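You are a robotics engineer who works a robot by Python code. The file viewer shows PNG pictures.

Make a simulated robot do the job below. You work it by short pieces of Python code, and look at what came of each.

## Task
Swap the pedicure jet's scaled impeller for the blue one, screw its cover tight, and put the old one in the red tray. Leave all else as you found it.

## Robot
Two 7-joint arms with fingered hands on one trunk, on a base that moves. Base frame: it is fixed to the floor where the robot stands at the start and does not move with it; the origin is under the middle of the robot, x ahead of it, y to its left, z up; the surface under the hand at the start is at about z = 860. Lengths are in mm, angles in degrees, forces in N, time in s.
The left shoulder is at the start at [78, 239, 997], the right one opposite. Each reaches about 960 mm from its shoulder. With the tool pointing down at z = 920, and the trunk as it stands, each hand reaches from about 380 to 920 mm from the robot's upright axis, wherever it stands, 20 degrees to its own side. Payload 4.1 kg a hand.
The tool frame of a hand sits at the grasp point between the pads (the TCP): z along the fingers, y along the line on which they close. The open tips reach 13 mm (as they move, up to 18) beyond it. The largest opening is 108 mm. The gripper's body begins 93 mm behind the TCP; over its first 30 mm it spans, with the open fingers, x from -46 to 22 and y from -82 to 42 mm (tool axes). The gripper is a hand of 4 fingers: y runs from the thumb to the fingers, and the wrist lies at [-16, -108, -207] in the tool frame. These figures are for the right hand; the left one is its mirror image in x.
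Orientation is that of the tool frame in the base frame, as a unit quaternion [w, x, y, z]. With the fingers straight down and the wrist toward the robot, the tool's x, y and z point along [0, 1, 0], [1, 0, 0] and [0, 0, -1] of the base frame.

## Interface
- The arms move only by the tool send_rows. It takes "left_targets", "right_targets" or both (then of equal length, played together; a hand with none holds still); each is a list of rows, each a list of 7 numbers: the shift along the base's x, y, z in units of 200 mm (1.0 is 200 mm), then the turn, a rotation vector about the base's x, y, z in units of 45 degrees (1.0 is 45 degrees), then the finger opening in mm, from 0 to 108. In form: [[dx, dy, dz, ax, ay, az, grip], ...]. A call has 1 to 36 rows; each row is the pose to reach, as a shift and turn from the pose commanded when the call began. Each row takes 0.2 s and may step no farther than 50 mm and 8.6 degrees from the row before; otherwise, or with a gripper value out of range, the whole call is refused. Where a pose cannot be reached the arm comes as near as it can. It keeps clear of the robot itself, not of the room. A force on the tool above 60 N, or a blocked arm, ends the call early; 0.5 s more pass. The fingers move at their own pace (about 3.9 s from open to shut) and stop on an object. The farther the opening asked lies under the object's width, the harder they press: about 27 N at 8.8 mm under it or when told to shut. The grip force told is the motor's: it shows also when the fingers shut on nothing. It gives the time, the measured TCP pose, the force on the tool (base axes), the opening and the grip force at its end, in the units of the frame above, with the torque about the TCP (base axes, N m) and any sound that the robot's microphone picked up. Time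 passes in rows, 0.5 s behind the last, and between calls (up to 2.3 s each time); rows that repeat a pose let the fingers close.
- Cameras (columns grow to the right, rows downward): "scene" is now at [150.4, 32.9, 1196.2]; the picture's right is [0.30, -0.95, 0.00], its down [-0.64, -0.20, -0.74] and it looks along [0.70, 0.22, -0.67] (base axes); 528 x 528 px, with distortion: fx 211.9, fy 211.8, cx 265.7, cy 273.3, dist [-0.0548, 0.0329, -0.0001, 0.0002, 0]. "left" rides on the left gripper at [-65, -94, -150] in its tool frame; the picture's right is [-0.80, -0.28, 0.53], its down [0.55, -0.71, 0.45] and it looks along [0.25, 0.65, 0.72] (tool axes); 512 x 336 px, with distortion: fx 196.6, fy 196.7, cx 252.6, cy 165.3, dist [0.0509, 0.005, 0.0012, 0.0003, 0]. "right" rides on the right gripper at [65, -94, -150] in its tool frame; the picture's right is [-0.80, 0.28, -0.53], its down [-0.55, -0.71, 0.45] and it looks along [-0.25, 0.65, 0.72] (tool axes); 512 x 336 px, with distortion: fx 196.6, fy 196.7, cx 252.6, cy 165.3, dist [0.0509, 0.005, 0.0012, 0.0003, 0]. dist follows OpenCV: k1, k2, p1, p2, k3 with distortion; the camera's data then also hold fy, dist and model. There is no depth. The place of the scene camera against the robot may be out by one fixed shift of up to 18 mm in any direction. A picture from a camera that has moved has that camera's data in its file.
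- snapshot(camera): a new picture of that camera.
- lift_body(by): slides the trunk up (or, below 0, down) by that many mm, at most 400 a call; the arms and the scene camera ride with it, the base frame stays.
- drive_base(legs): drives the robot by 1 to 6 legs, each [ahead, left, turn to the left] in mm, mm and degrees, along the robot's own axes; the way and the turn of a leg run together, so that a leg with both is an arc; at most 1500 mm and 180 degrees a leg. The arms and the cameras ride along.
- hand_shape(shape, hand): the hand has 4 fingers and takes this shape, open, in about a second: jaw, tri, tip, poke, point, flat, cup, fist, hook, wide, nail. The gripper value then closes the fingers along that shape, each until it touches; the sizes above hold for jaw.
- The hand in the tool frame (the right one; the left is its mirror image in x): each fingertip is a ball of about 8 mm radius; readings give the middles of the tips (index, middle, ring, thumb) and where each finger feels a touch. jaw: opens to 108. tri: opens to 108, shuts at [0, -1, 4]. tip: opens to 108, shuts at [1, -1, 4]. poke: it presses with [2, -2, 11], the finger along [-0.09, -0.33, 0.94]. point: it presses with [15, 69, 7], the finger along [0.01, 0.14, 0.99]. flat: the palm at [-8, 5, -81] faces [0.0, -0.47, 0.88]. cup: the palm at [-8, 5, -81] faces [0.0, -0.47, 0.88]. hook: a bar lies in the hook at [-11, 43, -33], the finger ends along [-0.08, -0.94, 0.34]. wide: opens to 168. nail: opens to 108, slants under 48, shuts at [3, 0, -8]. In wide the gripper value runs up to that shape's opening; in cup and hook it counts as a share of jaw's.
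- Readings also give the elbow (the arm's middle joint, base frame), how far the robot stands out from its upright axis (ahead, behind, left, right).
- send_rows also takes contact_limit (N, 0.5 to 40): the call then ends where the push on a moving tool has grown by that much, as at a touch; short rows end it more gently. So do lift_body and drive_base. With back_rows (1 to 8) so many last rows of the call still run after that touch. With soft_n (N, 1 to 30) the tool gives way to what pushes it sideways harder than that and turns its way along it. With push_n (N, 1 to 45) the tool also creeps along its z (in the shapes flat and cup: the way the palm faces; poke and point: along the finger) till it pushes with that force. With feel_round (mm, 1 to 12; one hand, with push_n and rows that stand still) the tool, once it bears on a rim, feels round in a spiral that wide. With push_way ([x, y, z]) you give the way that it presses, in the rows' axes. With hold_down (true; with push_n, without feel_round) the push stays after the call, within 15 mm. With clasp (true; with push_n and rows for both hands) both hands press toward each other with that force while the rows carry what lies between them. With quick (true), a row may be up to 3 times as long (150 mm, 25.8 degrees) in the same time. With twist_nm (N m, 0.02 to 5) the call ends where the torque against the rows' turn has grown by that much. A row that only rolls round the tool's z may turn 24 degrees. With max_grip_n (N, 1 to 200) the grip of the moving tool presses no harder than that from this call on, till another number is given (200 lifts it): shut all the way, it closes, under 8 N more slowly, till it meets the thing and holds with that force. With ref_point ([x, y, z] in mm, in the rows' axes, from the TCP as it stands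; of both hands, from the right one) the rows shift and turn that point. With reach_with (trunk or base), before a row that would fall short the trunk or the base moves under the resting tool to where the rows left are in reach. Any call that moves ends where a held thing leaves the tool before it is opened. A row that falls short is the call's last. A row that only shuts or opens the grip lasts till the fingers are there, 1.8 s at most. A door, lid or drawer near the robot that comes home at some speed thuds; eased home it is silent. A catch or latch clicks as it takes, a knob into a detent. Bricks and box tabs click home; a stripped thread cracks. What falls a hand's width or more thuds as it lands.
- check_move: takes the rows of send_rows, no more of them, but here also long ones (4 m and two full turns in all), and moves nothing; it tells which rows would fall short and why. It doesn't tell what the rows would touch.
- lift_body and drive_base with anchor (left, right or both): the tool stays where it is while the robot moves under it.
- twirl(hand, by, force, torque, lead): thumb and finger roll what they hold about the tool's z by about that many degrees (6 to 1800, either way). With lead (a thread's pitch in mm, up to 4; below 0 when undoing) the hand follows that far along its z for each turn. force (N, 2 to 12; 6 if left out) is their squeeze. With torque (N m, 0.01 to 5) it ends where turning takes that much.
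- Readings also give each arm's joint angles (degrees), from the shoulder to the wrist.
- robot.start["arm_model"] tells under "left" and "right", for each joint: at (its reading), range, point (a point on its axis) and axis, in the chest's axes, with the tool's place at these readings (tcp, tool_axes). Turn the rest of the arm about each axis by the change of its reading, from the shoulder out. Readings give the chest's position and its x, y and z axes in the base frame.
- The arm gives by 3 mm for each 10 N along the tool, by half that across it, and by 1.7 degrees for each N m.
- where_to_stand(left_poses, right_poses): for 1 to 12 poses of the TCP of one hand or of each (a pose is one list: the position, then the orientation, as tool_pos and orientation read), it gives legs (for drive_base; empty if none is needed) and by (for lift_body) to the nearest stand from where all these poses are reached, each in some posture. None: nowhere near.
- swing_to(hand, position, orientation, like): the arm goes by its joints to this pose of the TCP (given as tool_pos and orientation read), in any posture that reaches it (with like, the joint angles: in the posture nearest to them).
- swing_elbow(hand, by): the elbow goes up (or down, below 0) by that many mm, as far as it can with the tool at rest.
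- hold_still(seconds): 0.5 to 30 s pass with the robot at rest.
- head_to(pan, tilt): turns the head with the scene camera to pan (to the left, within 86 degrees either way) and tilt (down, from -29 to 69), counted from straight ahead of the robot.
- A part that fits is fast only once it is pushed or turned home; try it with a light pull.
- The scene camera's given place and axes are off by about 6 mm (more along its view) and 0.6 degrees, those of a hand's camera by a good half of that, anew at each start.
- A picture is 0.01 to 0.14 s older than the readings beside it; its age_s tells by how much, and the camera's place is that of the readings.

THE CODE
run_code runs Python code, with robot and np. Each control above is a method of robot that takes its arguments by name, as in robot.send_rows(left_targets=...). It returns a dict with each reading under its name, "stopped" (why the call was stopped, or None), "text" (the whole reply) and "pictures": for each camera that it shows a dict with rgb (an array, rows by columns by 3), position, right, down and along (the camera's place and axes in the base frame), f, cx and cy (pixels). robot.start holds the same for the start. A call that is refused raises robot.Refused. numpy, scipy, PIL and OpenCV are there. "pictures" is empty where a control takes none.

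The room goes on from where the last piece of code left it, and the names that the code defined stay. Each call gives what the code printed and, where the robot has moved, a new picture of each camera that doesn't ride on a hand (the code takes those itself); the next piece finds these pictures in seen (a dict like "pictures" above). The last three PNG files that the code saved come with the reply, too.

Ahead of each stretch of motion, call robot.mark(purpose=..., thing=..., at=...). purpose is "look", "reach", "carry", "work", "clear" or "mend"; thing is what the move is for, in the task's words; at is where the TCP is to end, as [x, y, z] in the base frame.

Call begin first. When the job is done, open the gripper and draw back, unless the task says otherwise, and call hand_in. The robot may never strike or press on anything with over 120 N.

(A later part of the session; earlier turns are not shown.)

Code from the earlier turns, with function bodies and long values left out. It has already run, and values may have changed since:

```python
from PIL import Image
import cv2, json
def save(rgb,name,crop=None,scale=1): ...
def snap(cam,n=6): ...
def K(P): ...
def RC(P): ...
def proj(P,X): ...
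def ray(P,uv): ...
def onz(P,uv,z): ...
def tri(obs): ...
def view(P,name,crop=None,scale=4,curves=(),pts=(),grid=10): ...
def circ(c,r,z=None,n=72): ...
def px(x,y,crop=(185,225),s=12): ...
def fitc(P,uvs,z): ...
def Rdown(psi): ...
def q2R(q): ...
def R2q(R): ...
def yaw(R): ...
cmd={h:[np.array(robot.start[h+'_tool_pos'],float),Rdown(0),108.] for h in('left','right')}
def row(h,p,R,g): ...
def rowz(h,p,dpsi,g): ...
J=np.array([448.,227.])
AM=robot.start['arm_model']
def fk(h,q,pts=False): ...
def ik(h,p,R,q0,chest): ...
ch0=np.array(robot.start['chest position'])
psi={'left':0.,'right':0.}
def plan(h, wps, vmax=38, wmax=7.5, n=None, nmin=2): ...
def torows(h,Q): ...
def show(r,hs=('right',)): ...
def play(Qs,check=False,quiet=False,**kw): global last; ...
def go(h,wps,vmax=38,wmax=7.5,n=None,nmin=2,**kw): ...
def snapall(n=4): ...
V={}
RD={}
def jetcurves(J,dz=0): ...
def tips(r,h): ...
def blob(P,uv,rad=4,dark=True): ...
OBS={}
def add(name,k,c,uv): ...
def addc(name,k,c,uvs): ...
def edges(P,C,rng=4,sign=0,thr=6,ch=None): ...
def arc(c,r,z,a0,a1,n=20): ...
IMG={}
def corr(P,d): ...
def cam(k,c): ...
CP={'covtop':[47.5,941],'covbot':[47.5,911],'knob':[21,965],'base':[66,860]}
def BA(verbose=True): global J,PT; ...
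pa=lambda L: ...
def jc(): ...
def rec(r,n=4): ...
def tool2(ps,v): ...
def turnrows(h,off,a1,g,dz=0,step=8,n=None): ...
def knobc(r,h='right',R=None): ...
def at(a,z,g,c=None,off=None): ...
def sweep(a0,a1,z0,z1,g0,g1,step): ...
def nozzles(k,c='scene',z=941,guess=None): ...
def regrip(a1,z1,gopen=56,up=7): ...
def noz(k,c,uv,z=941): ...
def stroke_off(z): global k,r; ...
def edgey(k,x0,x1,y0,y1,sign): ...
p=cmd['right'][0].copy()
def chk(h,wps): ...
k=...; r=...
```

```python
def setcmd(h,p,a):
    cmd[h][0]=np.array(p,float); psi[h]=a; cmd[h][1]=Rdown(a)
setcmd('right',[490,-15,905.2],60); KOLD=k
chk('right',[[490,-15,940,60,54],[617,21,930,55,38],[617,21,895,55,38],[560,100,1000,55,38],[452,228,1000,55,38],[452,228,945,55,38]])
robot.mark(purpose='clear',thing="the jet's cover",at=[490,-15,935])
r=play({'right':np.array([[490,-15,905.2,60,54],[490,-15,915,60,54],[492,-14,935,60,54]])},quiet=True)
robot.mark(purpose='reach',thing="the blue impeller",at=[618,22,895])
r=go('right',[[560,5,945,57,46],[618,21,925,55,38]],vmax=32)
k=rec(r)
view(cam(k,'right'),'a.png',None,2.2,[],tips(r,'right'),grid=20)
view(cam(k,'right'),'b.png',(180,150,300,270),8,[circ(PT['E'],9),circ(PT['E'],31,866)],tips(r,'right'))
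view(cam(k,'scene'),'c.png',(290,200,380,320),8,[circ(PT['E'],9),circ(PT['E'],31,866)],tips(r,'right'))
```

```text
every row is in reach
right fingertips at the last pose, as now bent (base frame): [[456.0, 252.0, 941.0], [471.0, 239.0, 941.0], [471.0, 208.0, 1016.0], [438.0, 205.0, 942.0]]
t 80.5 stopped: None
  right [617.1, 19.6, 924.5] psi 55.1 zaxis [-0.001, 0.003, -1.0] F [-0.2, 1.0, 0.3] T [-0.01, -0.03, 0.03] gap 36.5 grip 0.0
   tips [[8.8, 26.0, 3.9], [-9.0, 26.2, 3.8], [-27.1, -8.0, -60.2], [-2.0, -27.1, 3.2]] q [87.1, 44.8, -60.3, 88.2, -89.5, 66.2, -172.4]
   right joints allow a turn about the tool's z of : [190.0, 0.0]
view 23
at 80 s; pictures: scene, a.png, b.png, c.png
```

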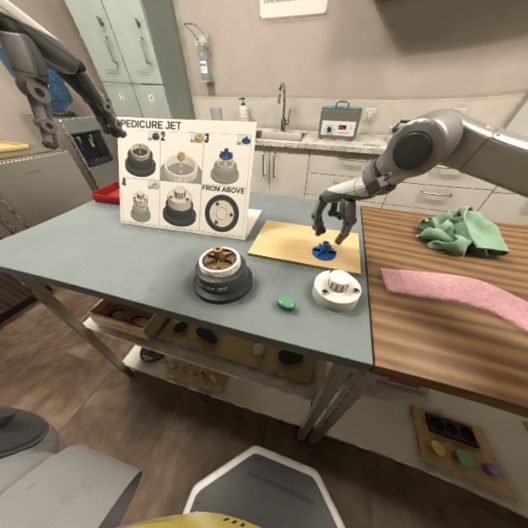

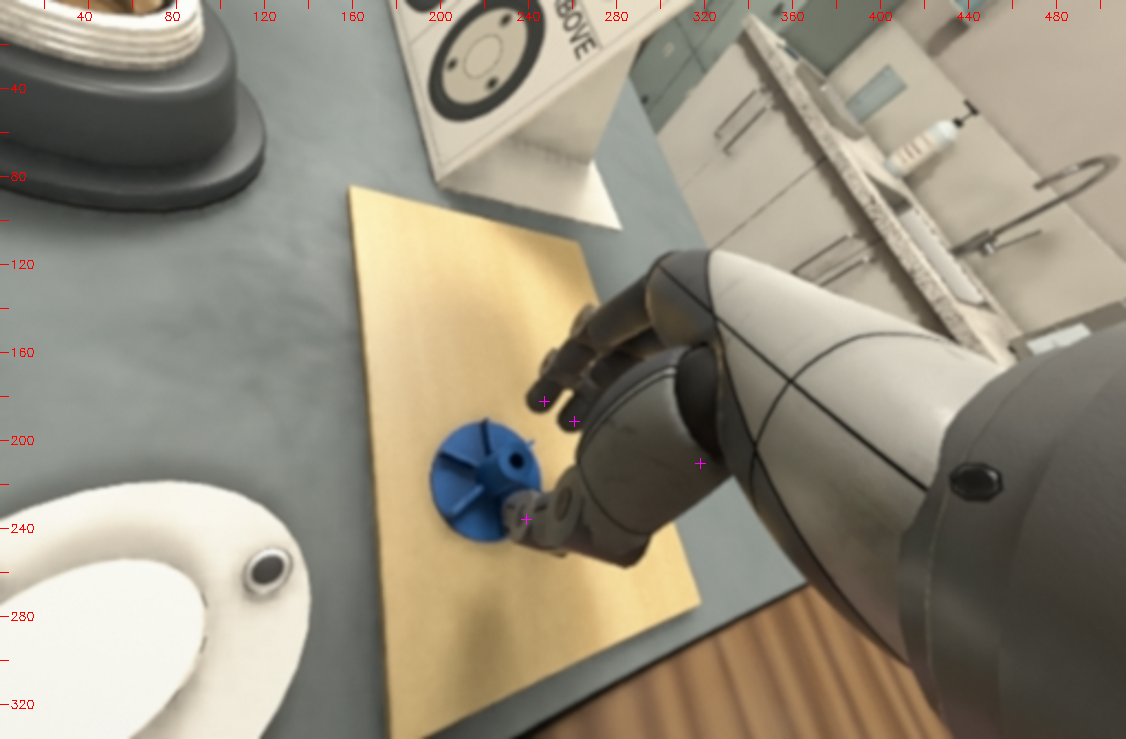

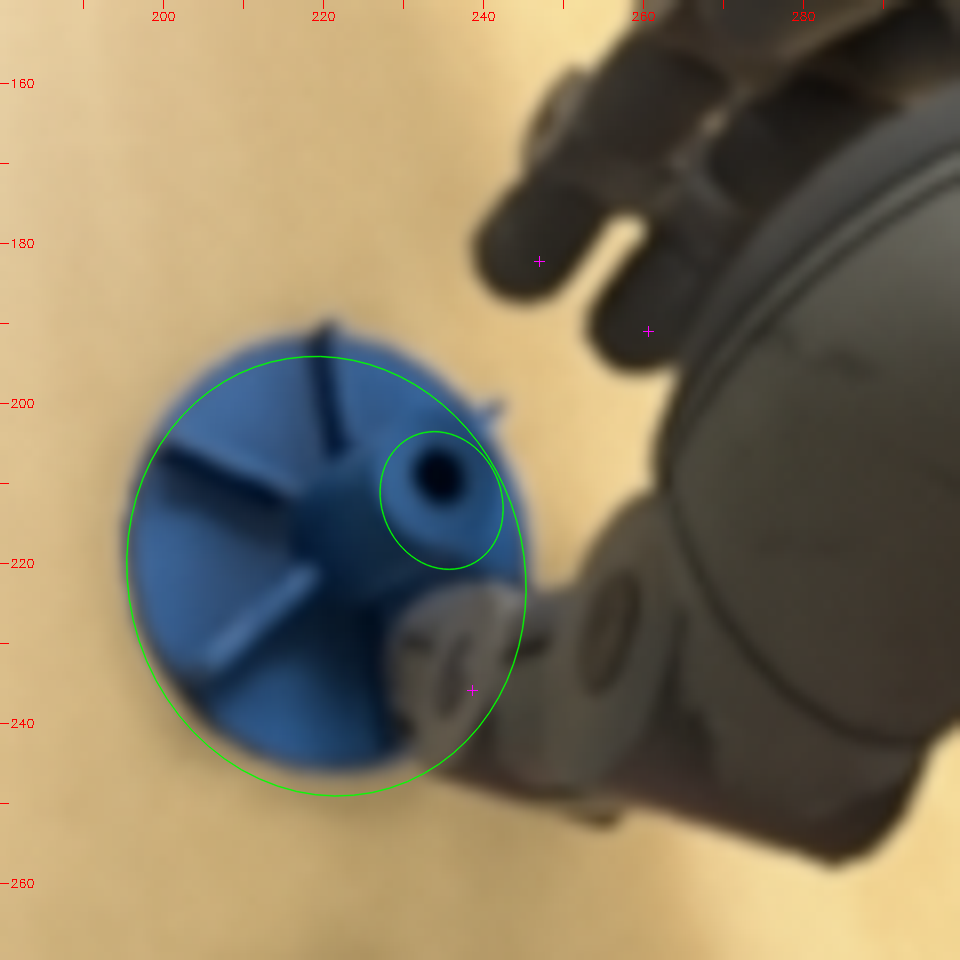

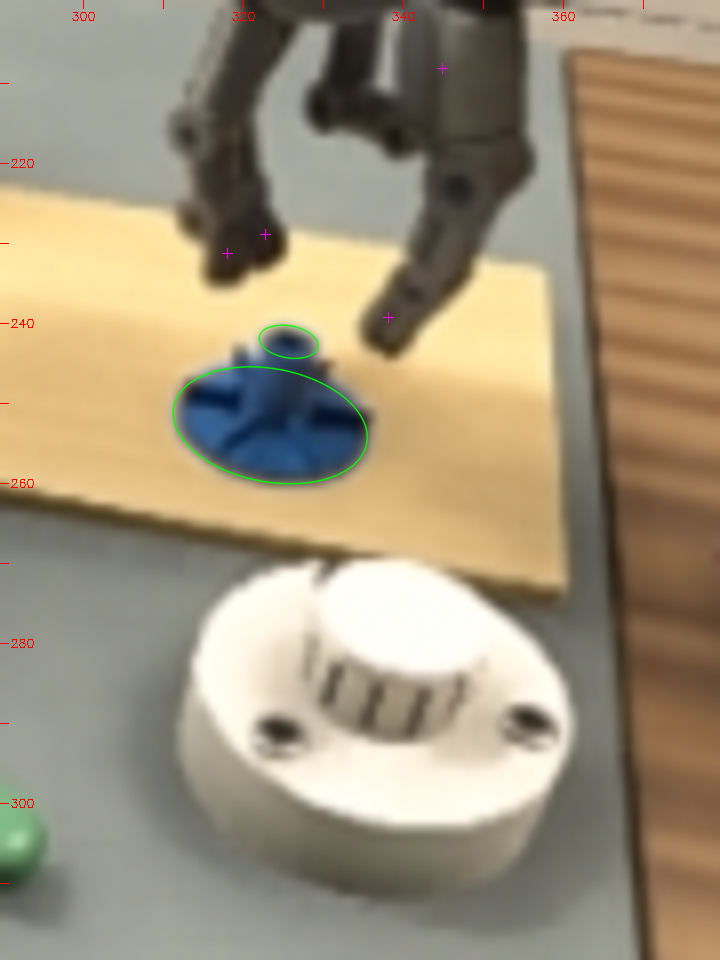

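```python
def corner(P,uv,w=5):
    a=P['rgb'].astype(np.float32); g=np.ascontiguousarray(a[...,0])
    c=cv2.cornerSubPix(g,np.array([[uv]],np.float32),(w,w),(-1,-1),(3,50,1e-3))[0,0]
    return c.astype(float)
def sheet(items,name,hw=10,s=8):
    T=[]
    for n,key in items:
        uv=OBS[n][key]; x,y=np.round(uv).astype(int)
        im=view(V[key[0]][key[1]],None,(x-hw,y-hw,x+hw,y+hw),s,grid=0)
        p=(uv-[x-hw,y-hw]+.5)*s-.5; cv2.drawMarker(im,(int(p[0]),int(p[1])),(255,0,255),cv2.MARKER_CROSS,10,1)
        cv2.putText(im,f'{n} {key[0]}{key[1][0]}',(2,12),0,.45,(255,0,0),1); T.append(im)
    while len(T)%7: T.append(np.zeros_like(T[0]))
    Image.fromarray(np.vstack([np.hstack(T[i:i+7]) for i in range(0,len(T),7)])).save(name)
def auto(k,c,names):
    P=cam(k,c); out=[]
    for n in names:
        uv=proj(P,PT[n])[0]
        if n in('A','B','C','D','F'): u=corner(P,corner(P,uv,6),4 if c!='scene' else 3)
        else:
            g=cv2.GaussianBlur(P['rgb'].astype(np.float32).mean(2),(0,0),1); x,y=np.round(uv).astype(int); w=2 if c=='scene' else 3
            p=g[y-w:y+w+1,x-w:x+w+1]; j=np.unravel_index(p.argmin(),p.shape)
            u=blob(P,(x-w+j[1],y-w+j[0]),2.5 if c=='scene' else 4)
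        add(n,k,c,u); out.append((n,(k,c)))
    return out
PT['F']=onz(cam(0,'scene'),(358.3,233),863.5)
it=[]
it+=auto(22,'right',['d1','d2','d3','A','B','D'])+auto(21,'right',['d1','d2','d3','A','B','D'])+auto(23,'right',['d2','d3','A','B','C','E','F'])+auto(20,'right',['A','C'])+auto(5,'right',['A','C'])+auto(4,'right',['B','C'])+auto(3,'right',['A','B','d1','d2','d3'])+auto(0,'scene',['F'])+auto(22,'scene',['d1','d2','d3','A','B','C'])
add('H',22,'scene',blob(V[22]['scene'],(217.3,248.3),2.5)); it.append(('H',(22,'scene')))
sheet(it,'a.png')
```

```text
at 80 s; pictures: a.png
```

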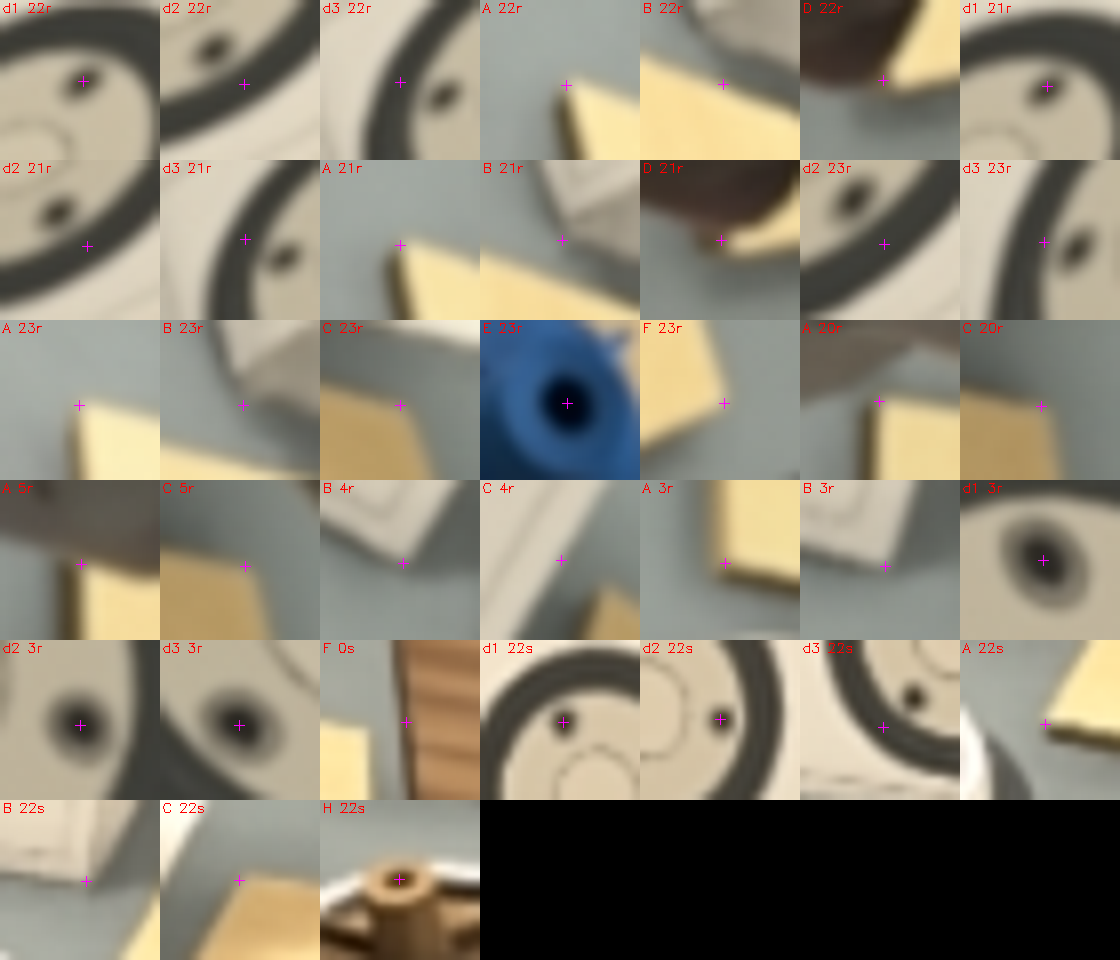

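```python
def fixb(n,key,dx,dy,rad=2.5): OBS[n][key]=blob(V[key[0]][key[1]],OBS[n][key]+np.array([dx,dy])/8,rad)
fixb('d2',(22,'right'),-32,-35);fixb('d3',(22,'right'),43,14);fixb('d2',(21,'right'),-30,-34);fixb('d3',(21,'right'),39,18)
fixb('d1',(21,'right'),0,4);fixb('d1',(22,'right'),0,2)
fixb('d2',(23,'right'),-30,-45);fixb('d3',(23,'right'),33,7);fixb('d3',(22,'scene'),30,-29,2.2)
for n,kk in(('B',22),('D',22),('D',21),('A',5)): del OBS[n][(kk,'right')]
OBS['C'][(4,'right')]+=np.array([42,22])/8
OBS['F'][(0,'scene')]+=np.array([-38,7])/8
OBS['A'][(22,'right')]+=np.array([0,-9])/8;OBS['A'][(21,'right')]+=np.array([-1,-9])/8;OBS['A'][(23,'right')]+=np.array([0,-5])/8
OBS['A'][(20,'right')]+=np.array([0,-2])/8
# table near-left edge / neck rim of the open housing
CP['rim']=[42,925]
p2=lambda L:[px(x,y,(185,220),11) for x,y in L]
addc('rim',22,'scene',p2([(154,455),(185,380),(270,318),(450,293),(560,330),(612,415),(570,500),(470,555),(345,575),(230,555),(172,510)]))
BA()
print('old hub top', [(z,onz(cam(22,'scene'),OBS['H'][(22,'scene')],z)) for z in(945,950,955)])
view(cam(22,'right'),'a.png',(120,0,260,110),8,[circ(J,*CP['rim']),circ(J,*CP['base'])])
view(cam(23,'right'),'b.png',(180,150,300,270),8,[circ(PT['E'],9),circ(PT['E'],31,866)],tips(r,'right'))
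print({k:v for k,v in IMG.items()})
```

```text
(0, 'left') {'A': 0.2, 'B': 0.3, 'd1': 0.1, 'd2': 0.1, 'd3': 0.3, 'n1': 0.0, 'd4': 0.1, 'bush': 0.1}
(0, 'right') {'A': 0.3, 'B': 1.0, 'C': 0.5, 'D': 0.1, 'E': 0.2, 'd1': 0.1, 'd2': 0.1, 'd3': 0.2, 'BT': 0.1}
(0, 'scene') {'A': 0.5, 'B': 0.7, 'C': 0.3, 'D': 0.3, 'E': 0.1, 'd1': 0.1, 'd2': 0.1, 'd3': 0.0, 'T1': 0.5, 'n2': 0.4, 'd4': 0.1, 'bush': 0.1, 'BT': 0.1, 'F': 0.2}
(2, 'right') {'A': 0.4, 'B': 0.7, 'C': 0.3, 'd1': 0.1, 'd2': 0.0, 'd3': 0.1, 'T1': 0.4, 'n1': 0.0, 'n2': 0.2, 'd4': 0.0}
(3, 'right') {'A': 0.3, 'B': 0.4, 'd1': 0.0, 'd2': 0.0, 'd3': 0.0}
(4, 'right') {'B': 0.3, 'C': 0.2}
(5, 'right') {'C': 0.2}
(20, 'right') {'A': 0.3, 'C': 0.2}
(21, 'right') {'A': 0.2, 'B': 0.3, 'd1': 0.1, 'd2': 0.2, 'd3': 0.0}
(22, 'right') {'A': 0.3, 'd1': 0.1, 'd2': 0.1, 'd3': 0.1}
(22, 'scene') {'A': 0.7, 'B': 1.0, 'C': 0.6, 'd1': 0.0, 'd2': 0.1, 'd3': 0.2}
(23, 'right') {'A': 0.2, 'B': 1.0, 'C': 0.3, 'E': 0.1, 'd2': 0.2, 'd3': 0.2, 'F': 0.1}
fix (2, 'right') [ 0.23 -0.25]
fix (2, 'right') [ 0.18 -0.63]
covtop (0, 'scene') 11 -0.38 0.55
covtop (2, 'right') 10 0.18 0.34
covbot (0, 'scene') 5 -0.05 0.37
covbot (2, 'right') 4 0.02 0.5
knob (0, 'scene') 8 0.0 0.39
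base (0, 'scene') 5 0.0 0.68
rim (22, 'scene') 11 0.0 0.55
{'A': array([558.09, 212.01, 865.6 ]), 'B': array([619.87, 240.9 , 858.23]), 'C': array([735.72, 215.55, 866.29]), 'D': array([564.42, -67.88, 866.1 ]), 'E': array([616.3 ,  23.39, 899.4 ]), 'd1': array([655.94, 335.28, 938.91]), 'd2': array([646.02, 291.12, 917.5 ]), 'd3': array([630.71, 333.6 , 895.49]), 'T1': array([349.25, -87.96, 857.54]), 'n1': array([487.3 , 240.63, 938.45]), 'n2': array([421.69, 250.72, 941.75]), 'd4': array([652.19, 429.66, 942.96]), 'bush': array([ 707.39,  461.15, 1039.34]), 'BT': array([ 764.22,  251.42, 1122.82]), 'F': array([740.77, -64.46, 868.66])}
{'scene': array([-2.94, -3.57,  4.25, -0.39,  0.29, -0.08]), 'left': array([ 2.59,  2.19, -2.84, -0.26,  0.51,  0.27]), 'right': array([ 2.98, -2.02, -2.15, -0.07,  0.04,  0.01])}
J [450.82 227.54] sd [0.87 0.89] {'covtop': array([ 47.67, 938.77]), 'covbot': array([ 48.05, 910.11]), 'knob': array([ 21.05, 963.17]), 'base': array([ 66.9 , 860.47]), 'rim': array([ 42.4 , 925.97])} {'covtop': array([0.39, 1.97]), 'covbot': array([0.81, 2.34]), 'knob': array([0.55, 2.03]), 'base': array([2.32, 4.08]), 'rim': array([0.53, 2.07])}
old hub top [(945, array([456.89, 231.33, 945.  ])), (950, array([450.92, 227.48, 950.  ])), (955, array([444.95, 223.64, 955.  ]))]
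{(0, 'left'): array([ 0.1 ,  0.08, -0.06, -0.02,  0.04,  0.02]), (0, 'right'): array([-0.1 , -0.27, -0.21,  0.09, -0.06, -0.04]), (0, 'scene'): array([ 0.12, -0.04,  0.09, -0.02, -0.02, -0.  ]), (2, 'right'): array([ 0.12, -0.28,  0.18,  0.01,  0.01,  0.02]), (3, 'right'): array([-0.09,  0.11,  0.08, -0.04, -0.01, -0.01]), (4, 'right'): array([-0.14,  0.33,  0.05, -0.08, -0.05, -0.03]), (5, 'right'): array([ 0.07,  0.19, -0.13, -0.07,  0.04,  0.01]), (20, 'right'): array([ 0.09, -0.2 ,  0.17,  0.07, -0.  , -0.01]), (21, 'right'): array([-0.05, -0.19, -0.07,  0.07, -0.01, -0.02]), (22, 'right'): array([ 0.24,  0.1 , -0.03, -0.  ,  0.07,  0.02]), (22, 'scene'): array([-0.13,  0.02, -0.08,  0.  ,  0.03,  0.  ]), (23, 'right'): array([-0.04,  0.13, -0.08, -0.06,  0.02,  0.05])}
at 80 s; pictures: a.png, b.png
```

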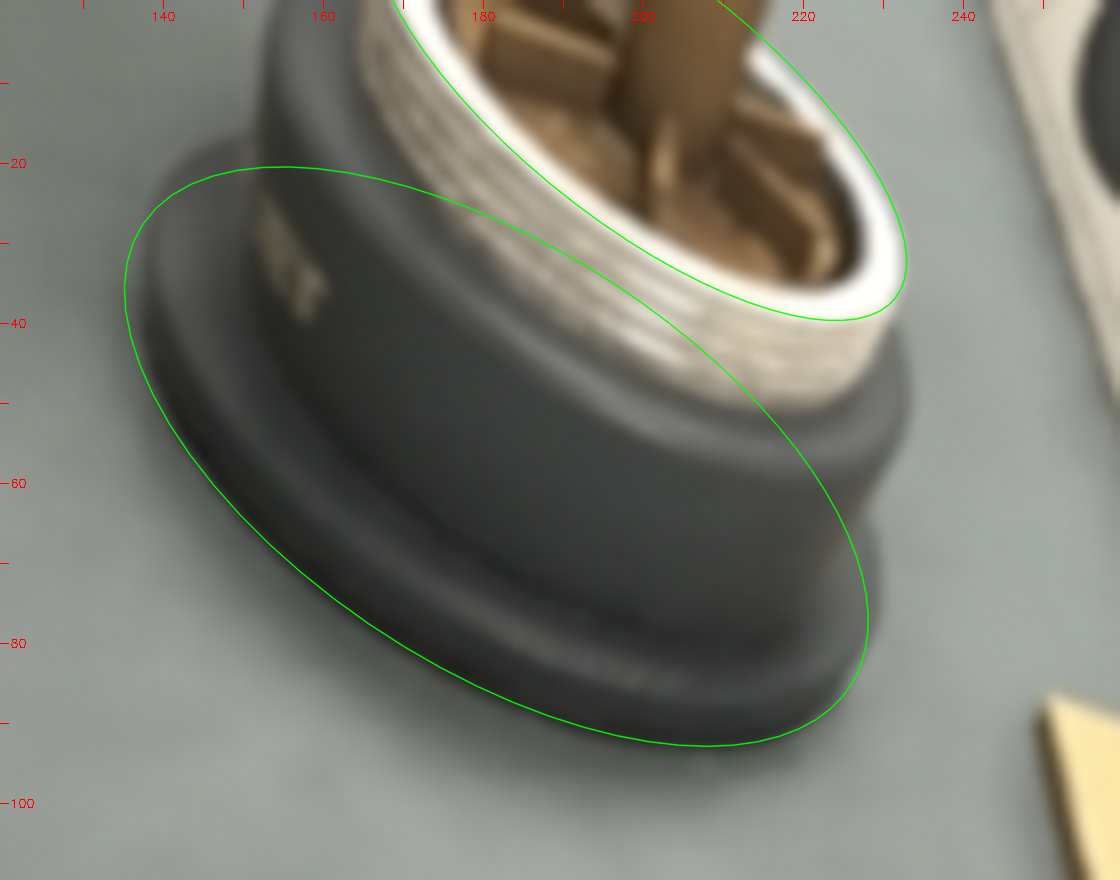

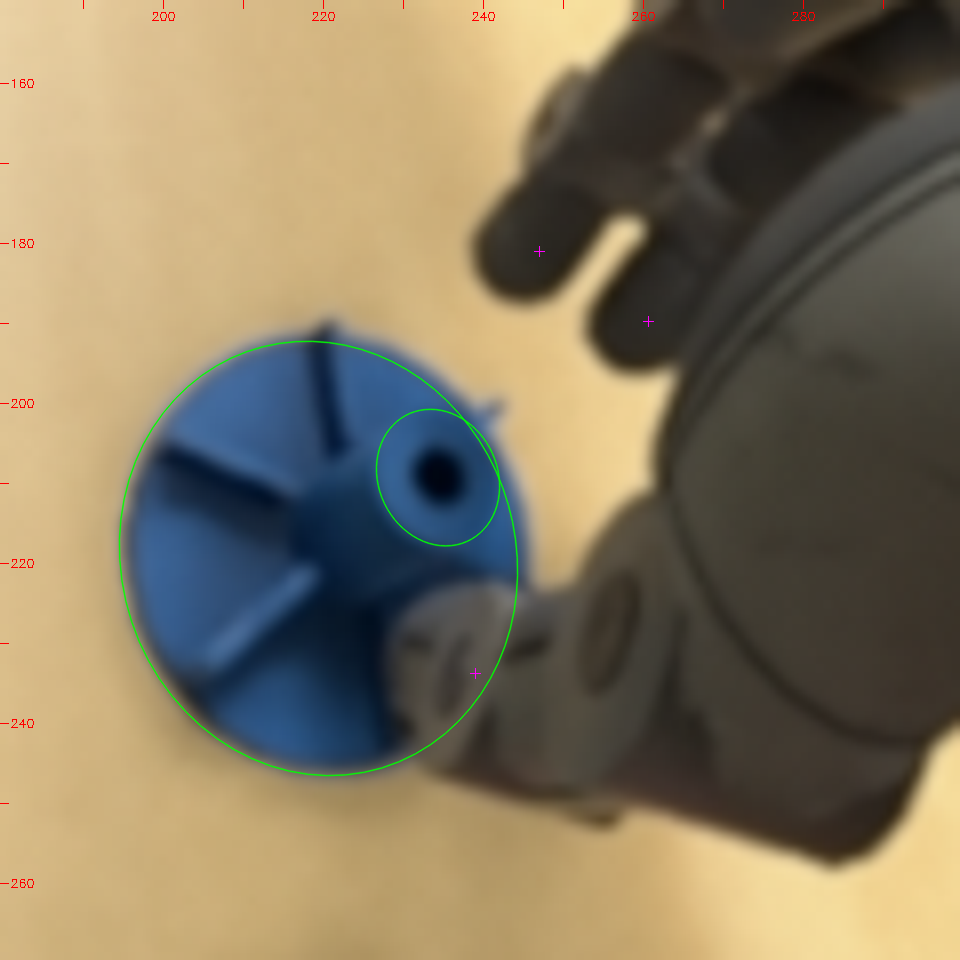

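```python
LP=np.array([RD[j]['left_tool_pos'] for j in RD]); print(LP.mean(0),LP.std(0))
setcmd('left',LP.mean(0),0.)
for a in(-55,-70,-85):
    print(a)
    Q=plan('left',[[475,370,1075,a*.65,75],[451,228,982,a,38]])
    Q=np.vstack([Q,[451,228,946,a,38],[451,228,1000,a,38],[470,380,1010,a,38]])
    play({'left':Q},check=True)
```

```text
[ 482.2   472.12 1127.36] [0.87 0.59 0.38]
-55
every row is in reach
left fingertips at the last pose, as now bent (base frame): [[496.0, 324.0, 1007.0], [512.0, 334.0, 1007.0], [527.0, 344.0, 1011.0], [439.0, 433.0, 1009.0]]
-70
every row is in reach
left fingertips at the last pose, as now bent (base frame): [[481.0, 319.0, 1007.0], [499.0, 324.0, 1007.0], [516.0, 330.0, 1011.0], [454.0, 439.0, 1009.0]]
-85
every row is in reach
left fingertips at the last pose, as now bent (base frame): [[465.0, 318.0, 1007.0], [484.0, 318.0, 1007.0], [502.0, 320.0, 1011.0], [470.0, 441.0, 1009.0]]
at 80 s; pictures: scene
```

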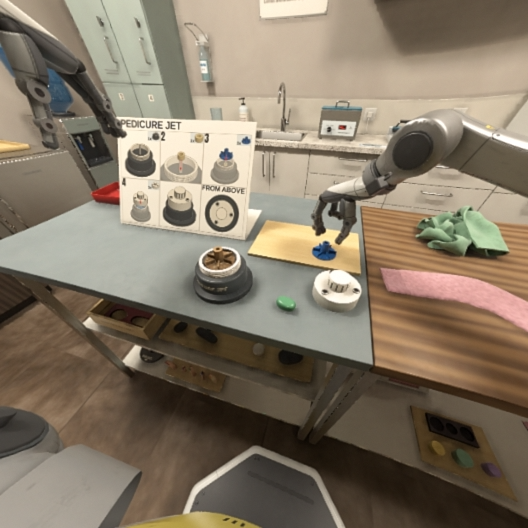

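```python
robot.mark(purpose='reach',thing="the scaled impeller",at=[451,228,947])
r=robot.hand_shape(shape='tri',hand='left')
r=go('left',[[475,370,1075,-38,70],[451,228,976,-58,34]],vmax=30,wmax=6)
k=rec(r)
view(cam(k,'left'),'a.png',None,2.2,[],tips(r,'left'),grid=20)
view(cam(k,'left'),'b.png',(210,150,350,290),7,[circ(J,*CP['rim']),circ(J,9,950)],tips(r,'left'))
view(cam(k,'scene'),'c.png',(175,200,275,310),8,[circ(J,*CP['rim']),circ(J,9,950)],tips(r,'left'))
```

```text
t 85.5 stopped: None
  left [449.0, 227.2, 977.3] psi -58.0 zaxis [-0.001, -0.002, -1.0] F [1.0, 0.6, 0.0] T [0.01, 0.01, 0.0] gap 33.4 grip 0.0
   tips [[-8.8, 24.4, 3.9], [8.8, 24.1, 3.6], [27.1, -8.4, -59.5], [2.7, -24.2, 2.9]] q [-11.7, 131.7, 34.1, 131.6, 140.7, -39.0, -13.0]
   left joints allow a turn about the tool's z of : [100.0, -30.0]
view 24
at 86 s; pictures: scene, a.png, b.png, c.png
```

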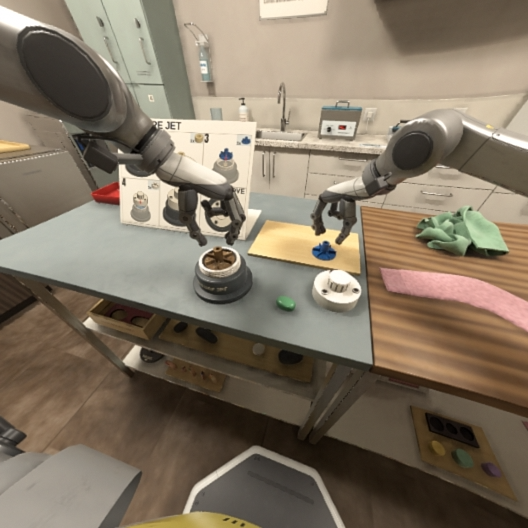

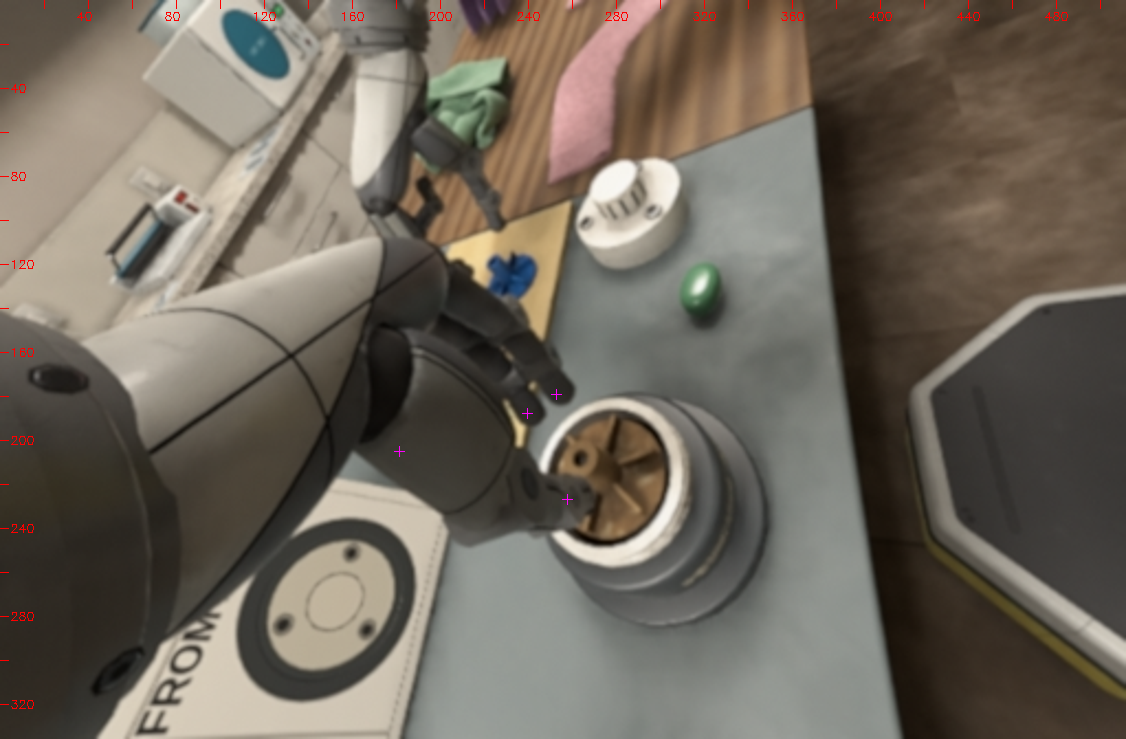

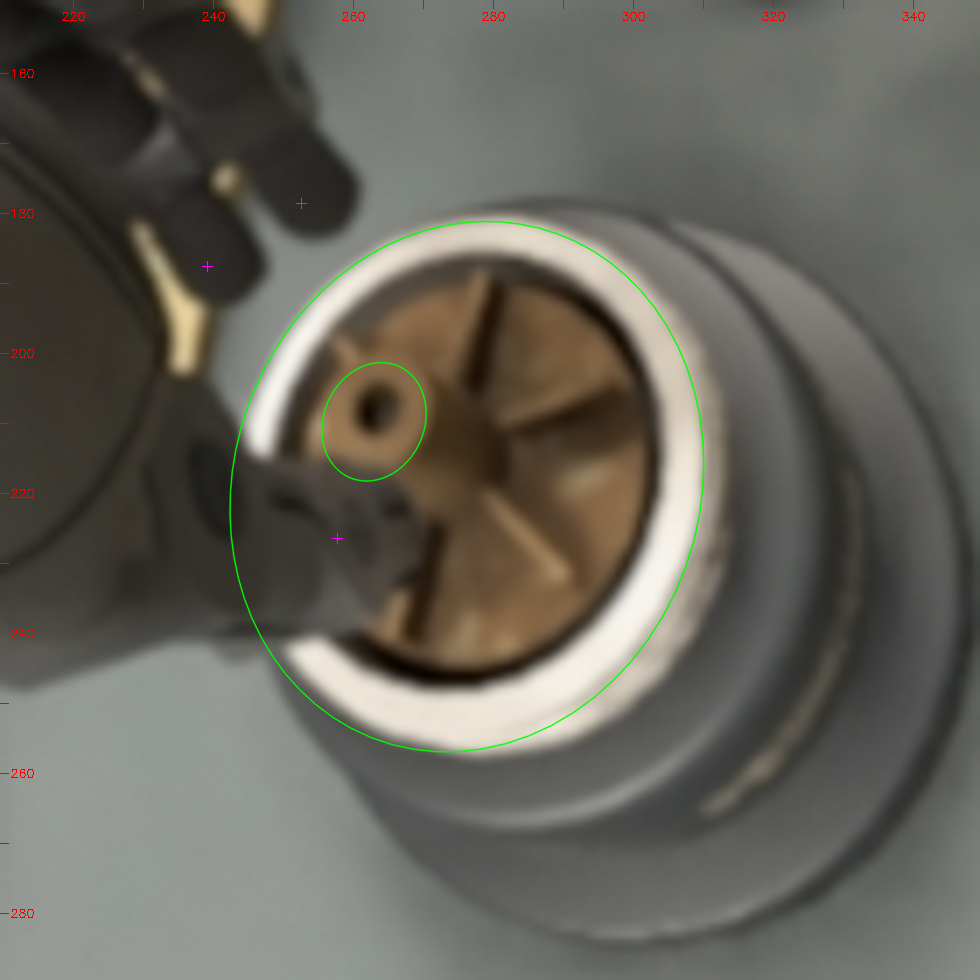

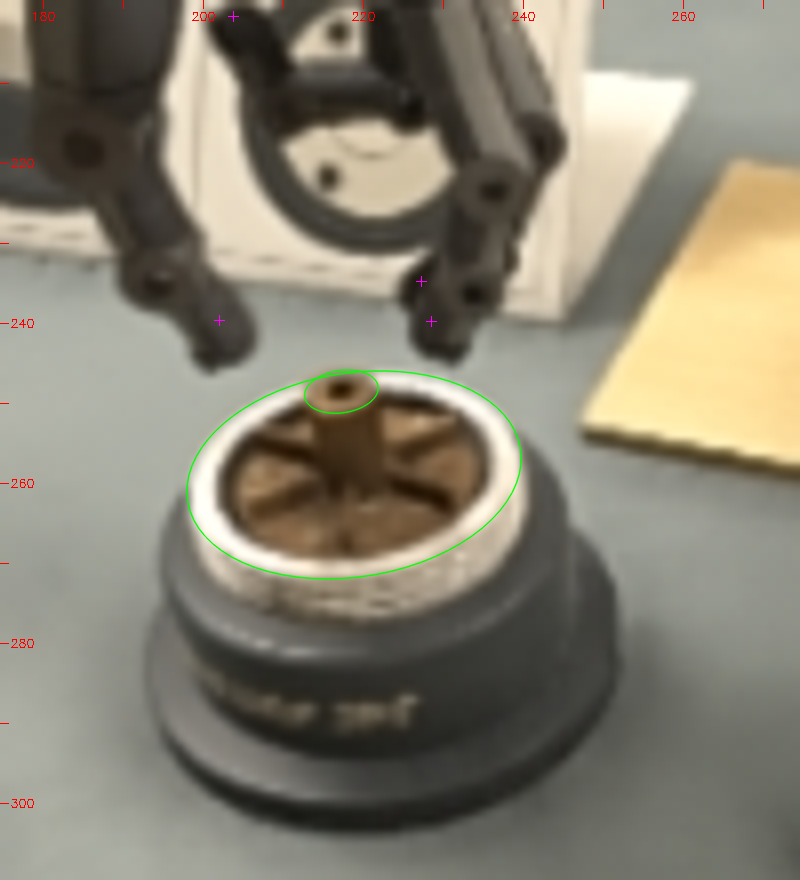

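```python
P=V[k]['left']
add('d1',k,'left',blob(P,(128.5,284),4));add('d2',k,'left',blob(P,(160,251),4));add('d3',k,'left',blob(P,(166.5,286),4))
add('T1',k,'left',(370,48.3))
print([proj(cam(k,'left'),PT[n])[0]-OBS[n][(k,'left')] for n in('d1','d2','d3','T1')])
e=edges(cam(k,'left'),arc(J,42.4,926,-100,-5,10),3,thr=10); addc('rim',k,'left',e)
CP['rimin']=[35,926]
e1=edges(cam(k,'left'),arc(J,35,926,100,350,24),3,thr=15); addc('rimin',k,'left',e1)
e2=edges(cam(22,'scene'),circ(J,35,926,20),1.5,thr=15); addc('rimin',22,'scene',e2)
e3=edges(cam(22,'right'),arc(J,35,926,190,380,14),2,thr=15); addc('rimin',22,'right',e3)
add('H',k,'left',(263.3,207.9))
BA(False); print(PT['H'],PT['E'],IMG[(k,'left')])
# true TCP from the corrected camera
def camtool(h):
    A=np.array([q2R(RD[j][h+'_orientation']).inv().apply(V[j][h]['position']-RD[j][h+'_tool_pos']) for j in V]); return A.mean(0),A.std(0)
print(camtool('left'),camtool('right'))
def truetcp(k,h):
    Pc=corr(V[k][h],IMG.get((k,h),np.zeros(6))); P0=corr(V[k][h],np.zeros(6))
    v=RC(P0)@q2R(RD[k][h+'_orientation']).apply(-camtool(h)[0]); return Pc['position']+v@RC(Pc)
print(truetcp(k,'left'),cmd['left'][0],truetcp(23,'right'),cmd['right'][0])
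view(cam(k,'left'),'b.png',(210,150,350,290),7,[circ(J,*CP['rim']),circ(J,*CP['rimin']),circ(J,9,950)],tips(r,'left'))
```

```text
[array([-0.37,  1.94]), array([-0.54,  1.68]), array([-0.22,  1.54]), array([-2.07, -0.21])]
{'scene': array([-3.27, -3.18,  3.75, -0.33,  0.31, -0.05]), 'left': array([ 2.27,  4.23, -3.72, -0.09,  0.4 ,  0.03]), 'right': array([ 2.95, -2.  , -2.72, -0.05,  0.07,  0.04])}
J [450.54 227.66] sd [0.63 0.7 ] {'covtop': array([ 47.74, 938.95]), 'covbot': array([ 48.12, 910.31]), 'knob': array([ 21.08, 963.36]), 'base': array([ 66.93, 860.64]), 'rim': array([ 41.97, 926.04]), 'rimin': array([ 35.27, 925.41])} {'covtop': array([0.32, 1.7 ]), 'covbot': array([0.75, 2.16]), 'knob': array([0.54, 1.75]), 'base': array([2.31, 3.92]), 'rim': array([0.42, 1.67]), 'rimin': array([0.22, 1.59])}
[450.85 227.55 950.39] [616.29  23.27 899.44] [-0.16  0.11  0.07 -0.01 -0.05 -0.07]
(array([ -65.07,  -92.58, -150.38]), array([0.87, 1.21, 0.6 ])) (array([  65.13,  -94.57, -148.8 ]), array([1.08, 0.81, 0.7 ]))
[449.46 227.83 977.74] [451. 228. 976.] [617.83  19.38 924.86] [618.  21. 925.]
at 86 s; pictures: b.png
```

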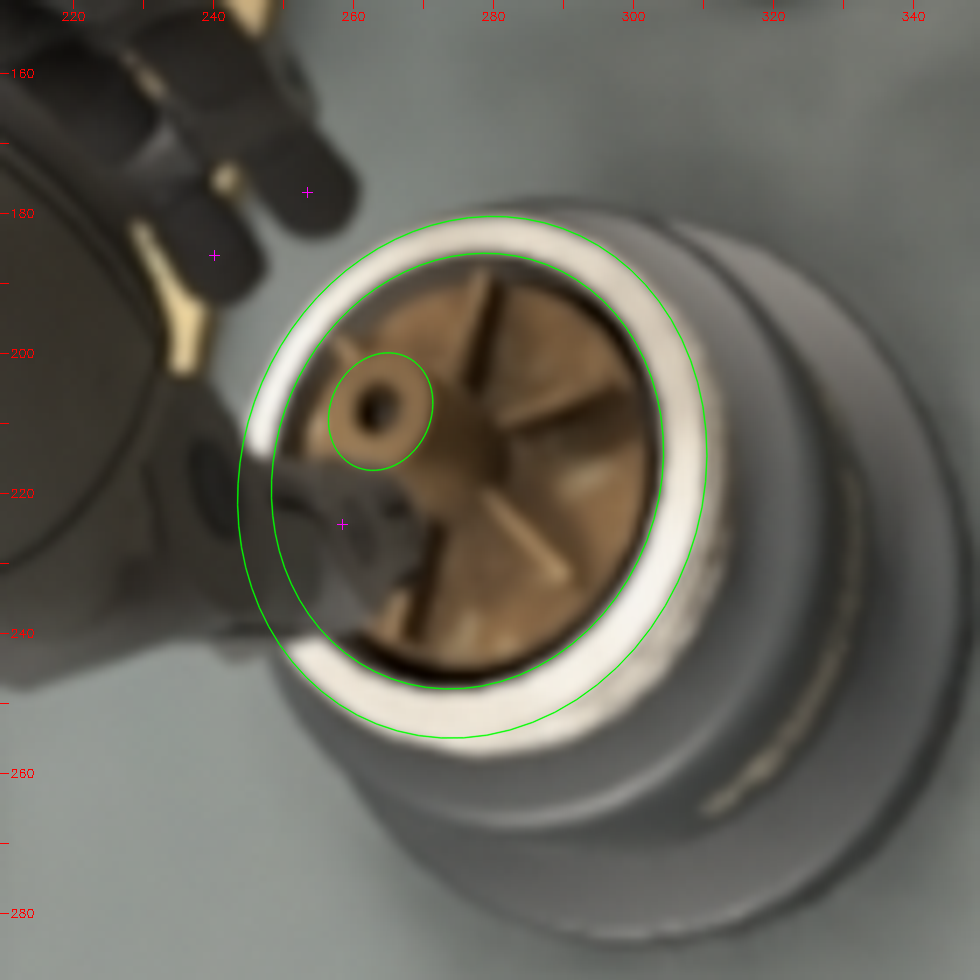

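```python
Q=plan('left',[[452.1,227.7,944.5,-58,30]],vmax=12)
Q=np.vstack([Q,[452.1,227.7,944.5,-58,0]])
r=play({'left':Q},max_grip_n=14)
knobc(r,'left')
k=rec(r)
view(cam(k,'left'),'b.png',(210,150,350,290),7,[],tips(r,'left'))
view(cam(k,'scene'),'c.png',(175,200,275,310),8,[],tips(r,'left'))
```

```text
t 88.9 stopped: None
  left [450.0, 226.3, 947.2] psi -58.0 zaxis [-0.003, -0.003, -1.0] F [-0.2, -0.1, 1.2] T [-0.01, -0.01, 0.01] gap 7.4 grip 10.6
   tips [[-10.4, 6.4, 4.3], [10.0, 9.5, 4.4], [26.5, -7.3, -64.9], [0.0, -16.0, 2.7]] q [-14.5, 132.8, 32.0, 134.6, 137.4, -33.3, -12.5]
   left_touch : [[-4.4, 3.9, 5.6], [8.4, 6.3, 4.2], None, [1.3, -10.0, 4.0]]
   left joints allow a turn about the tool's z of : [100.0, -20.0]
held centre tool [ 1.28 -1.79 14.27] base [450.13 228.5  947.19]
view 25
at 89 s; pictures: scene, b.png, c.png
```

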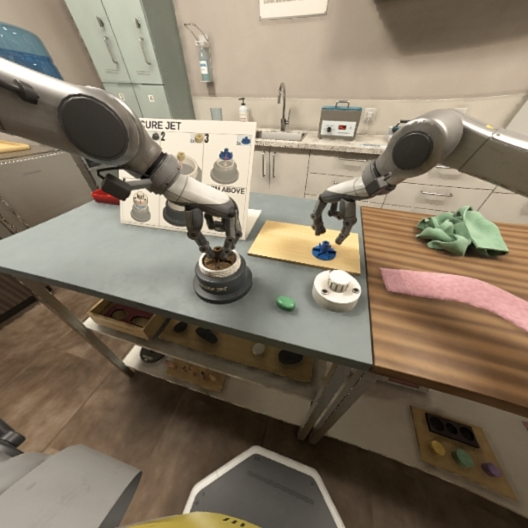

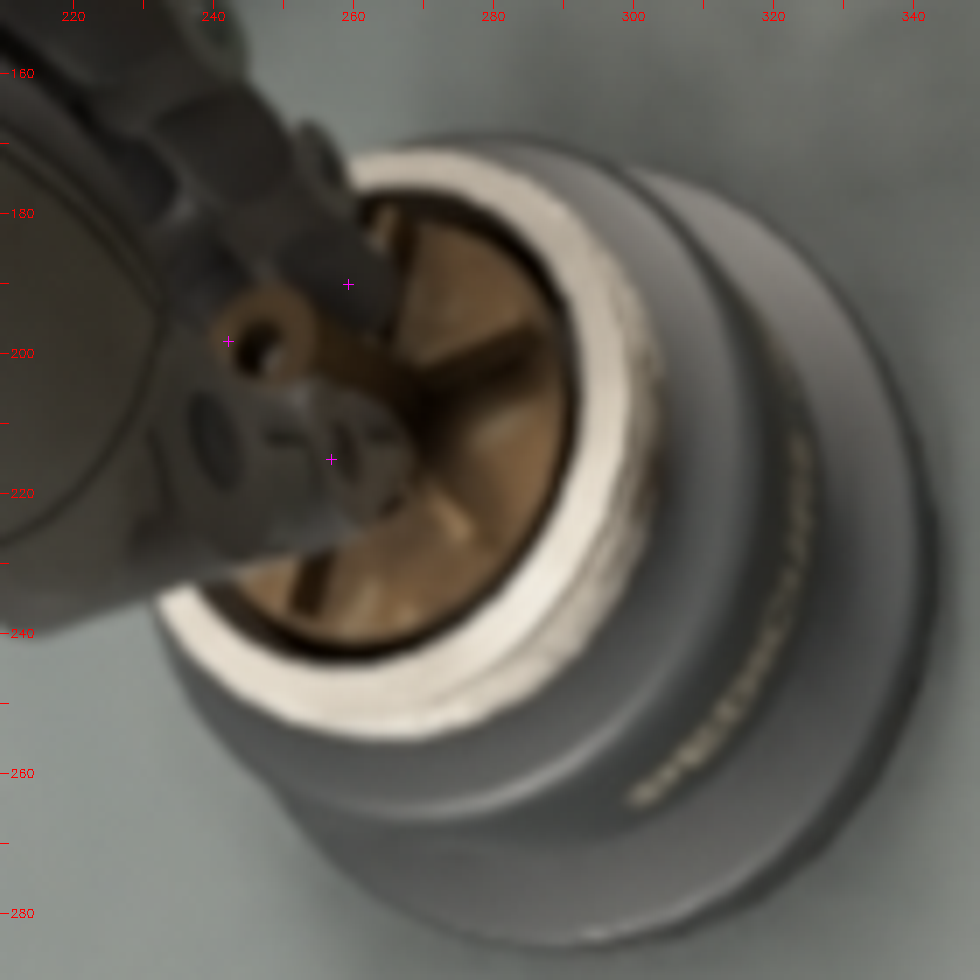

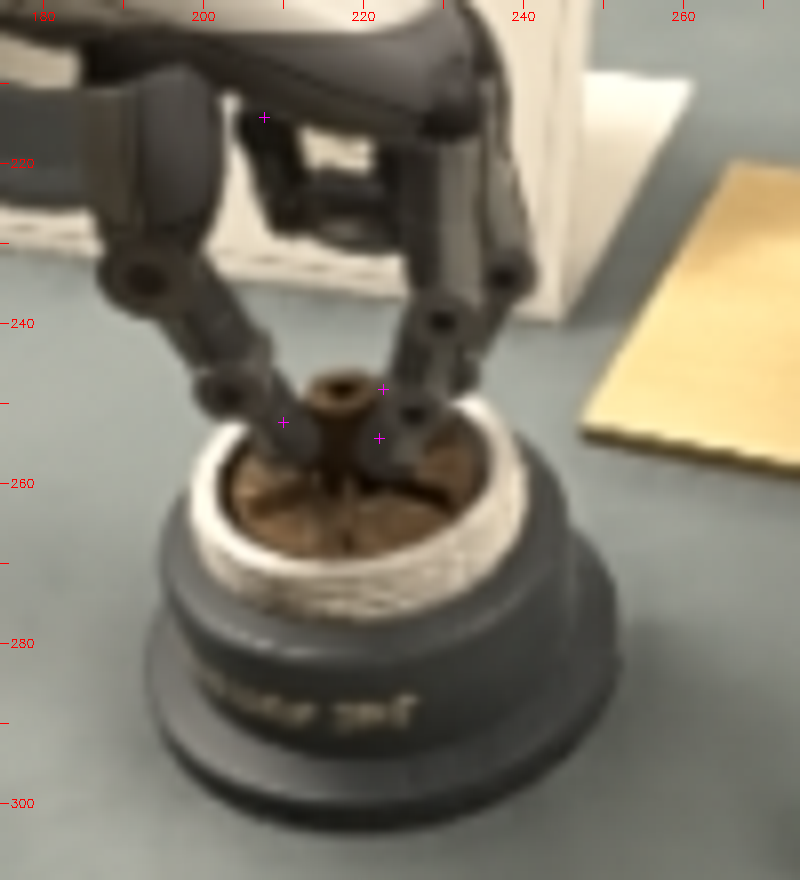

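```python
robot.mark(purpose='work',thing="the scaled impeller (pull it off the shaft)",at=[451,228,1002])
r=go('left',[[452.1,227.7,1000,-58,0]],vmax=6,contact_limit=10)
knobc(r,'left')
k=rec(r)
view(cam(k,'left'),'b.png',(210,150,350,290),7,[],tips(r,'left'))
view(cam(k,'scene'),'c.png',(175,200,275,310),9,[],tips(r,'left'))
view(cam(k,'right'),'a.png',(0,0,160,110),5)
```

```text
t 92.0 stopped: None
  left [450.3, 226.8, 1001.3] psi -58.0 zaxis [-0.004, -0.001, -1.0] F [-1.2, -0.2, -0.6] T [0.03, 0.04, 0.0] gap 8.4 grip 14.0
   tips [[-10.4, 6.4, 4.3], [10.0, 10.0, 4.8], [26.8, -4.4, -70.6], [0.0, -16.0, 2.7]] q [-11.1, 131.1, 37.0, 129.0, 142.4, -43.3, -12.5]
   left_touch : [[-4.9, 4.3, 4.1], [6.7, 6.1, 4.4], None, [1.4, -10.6, 2.8]]
   left joints allow a turn about the tool's z of : [100.0, -120.0]
held centre tool [ 1.54 -1.67 14.41] base [ 450.72  229.03 1001.3 ]
view 26
at 92 s; pictures: scene, b.png, c.png, a.png
```

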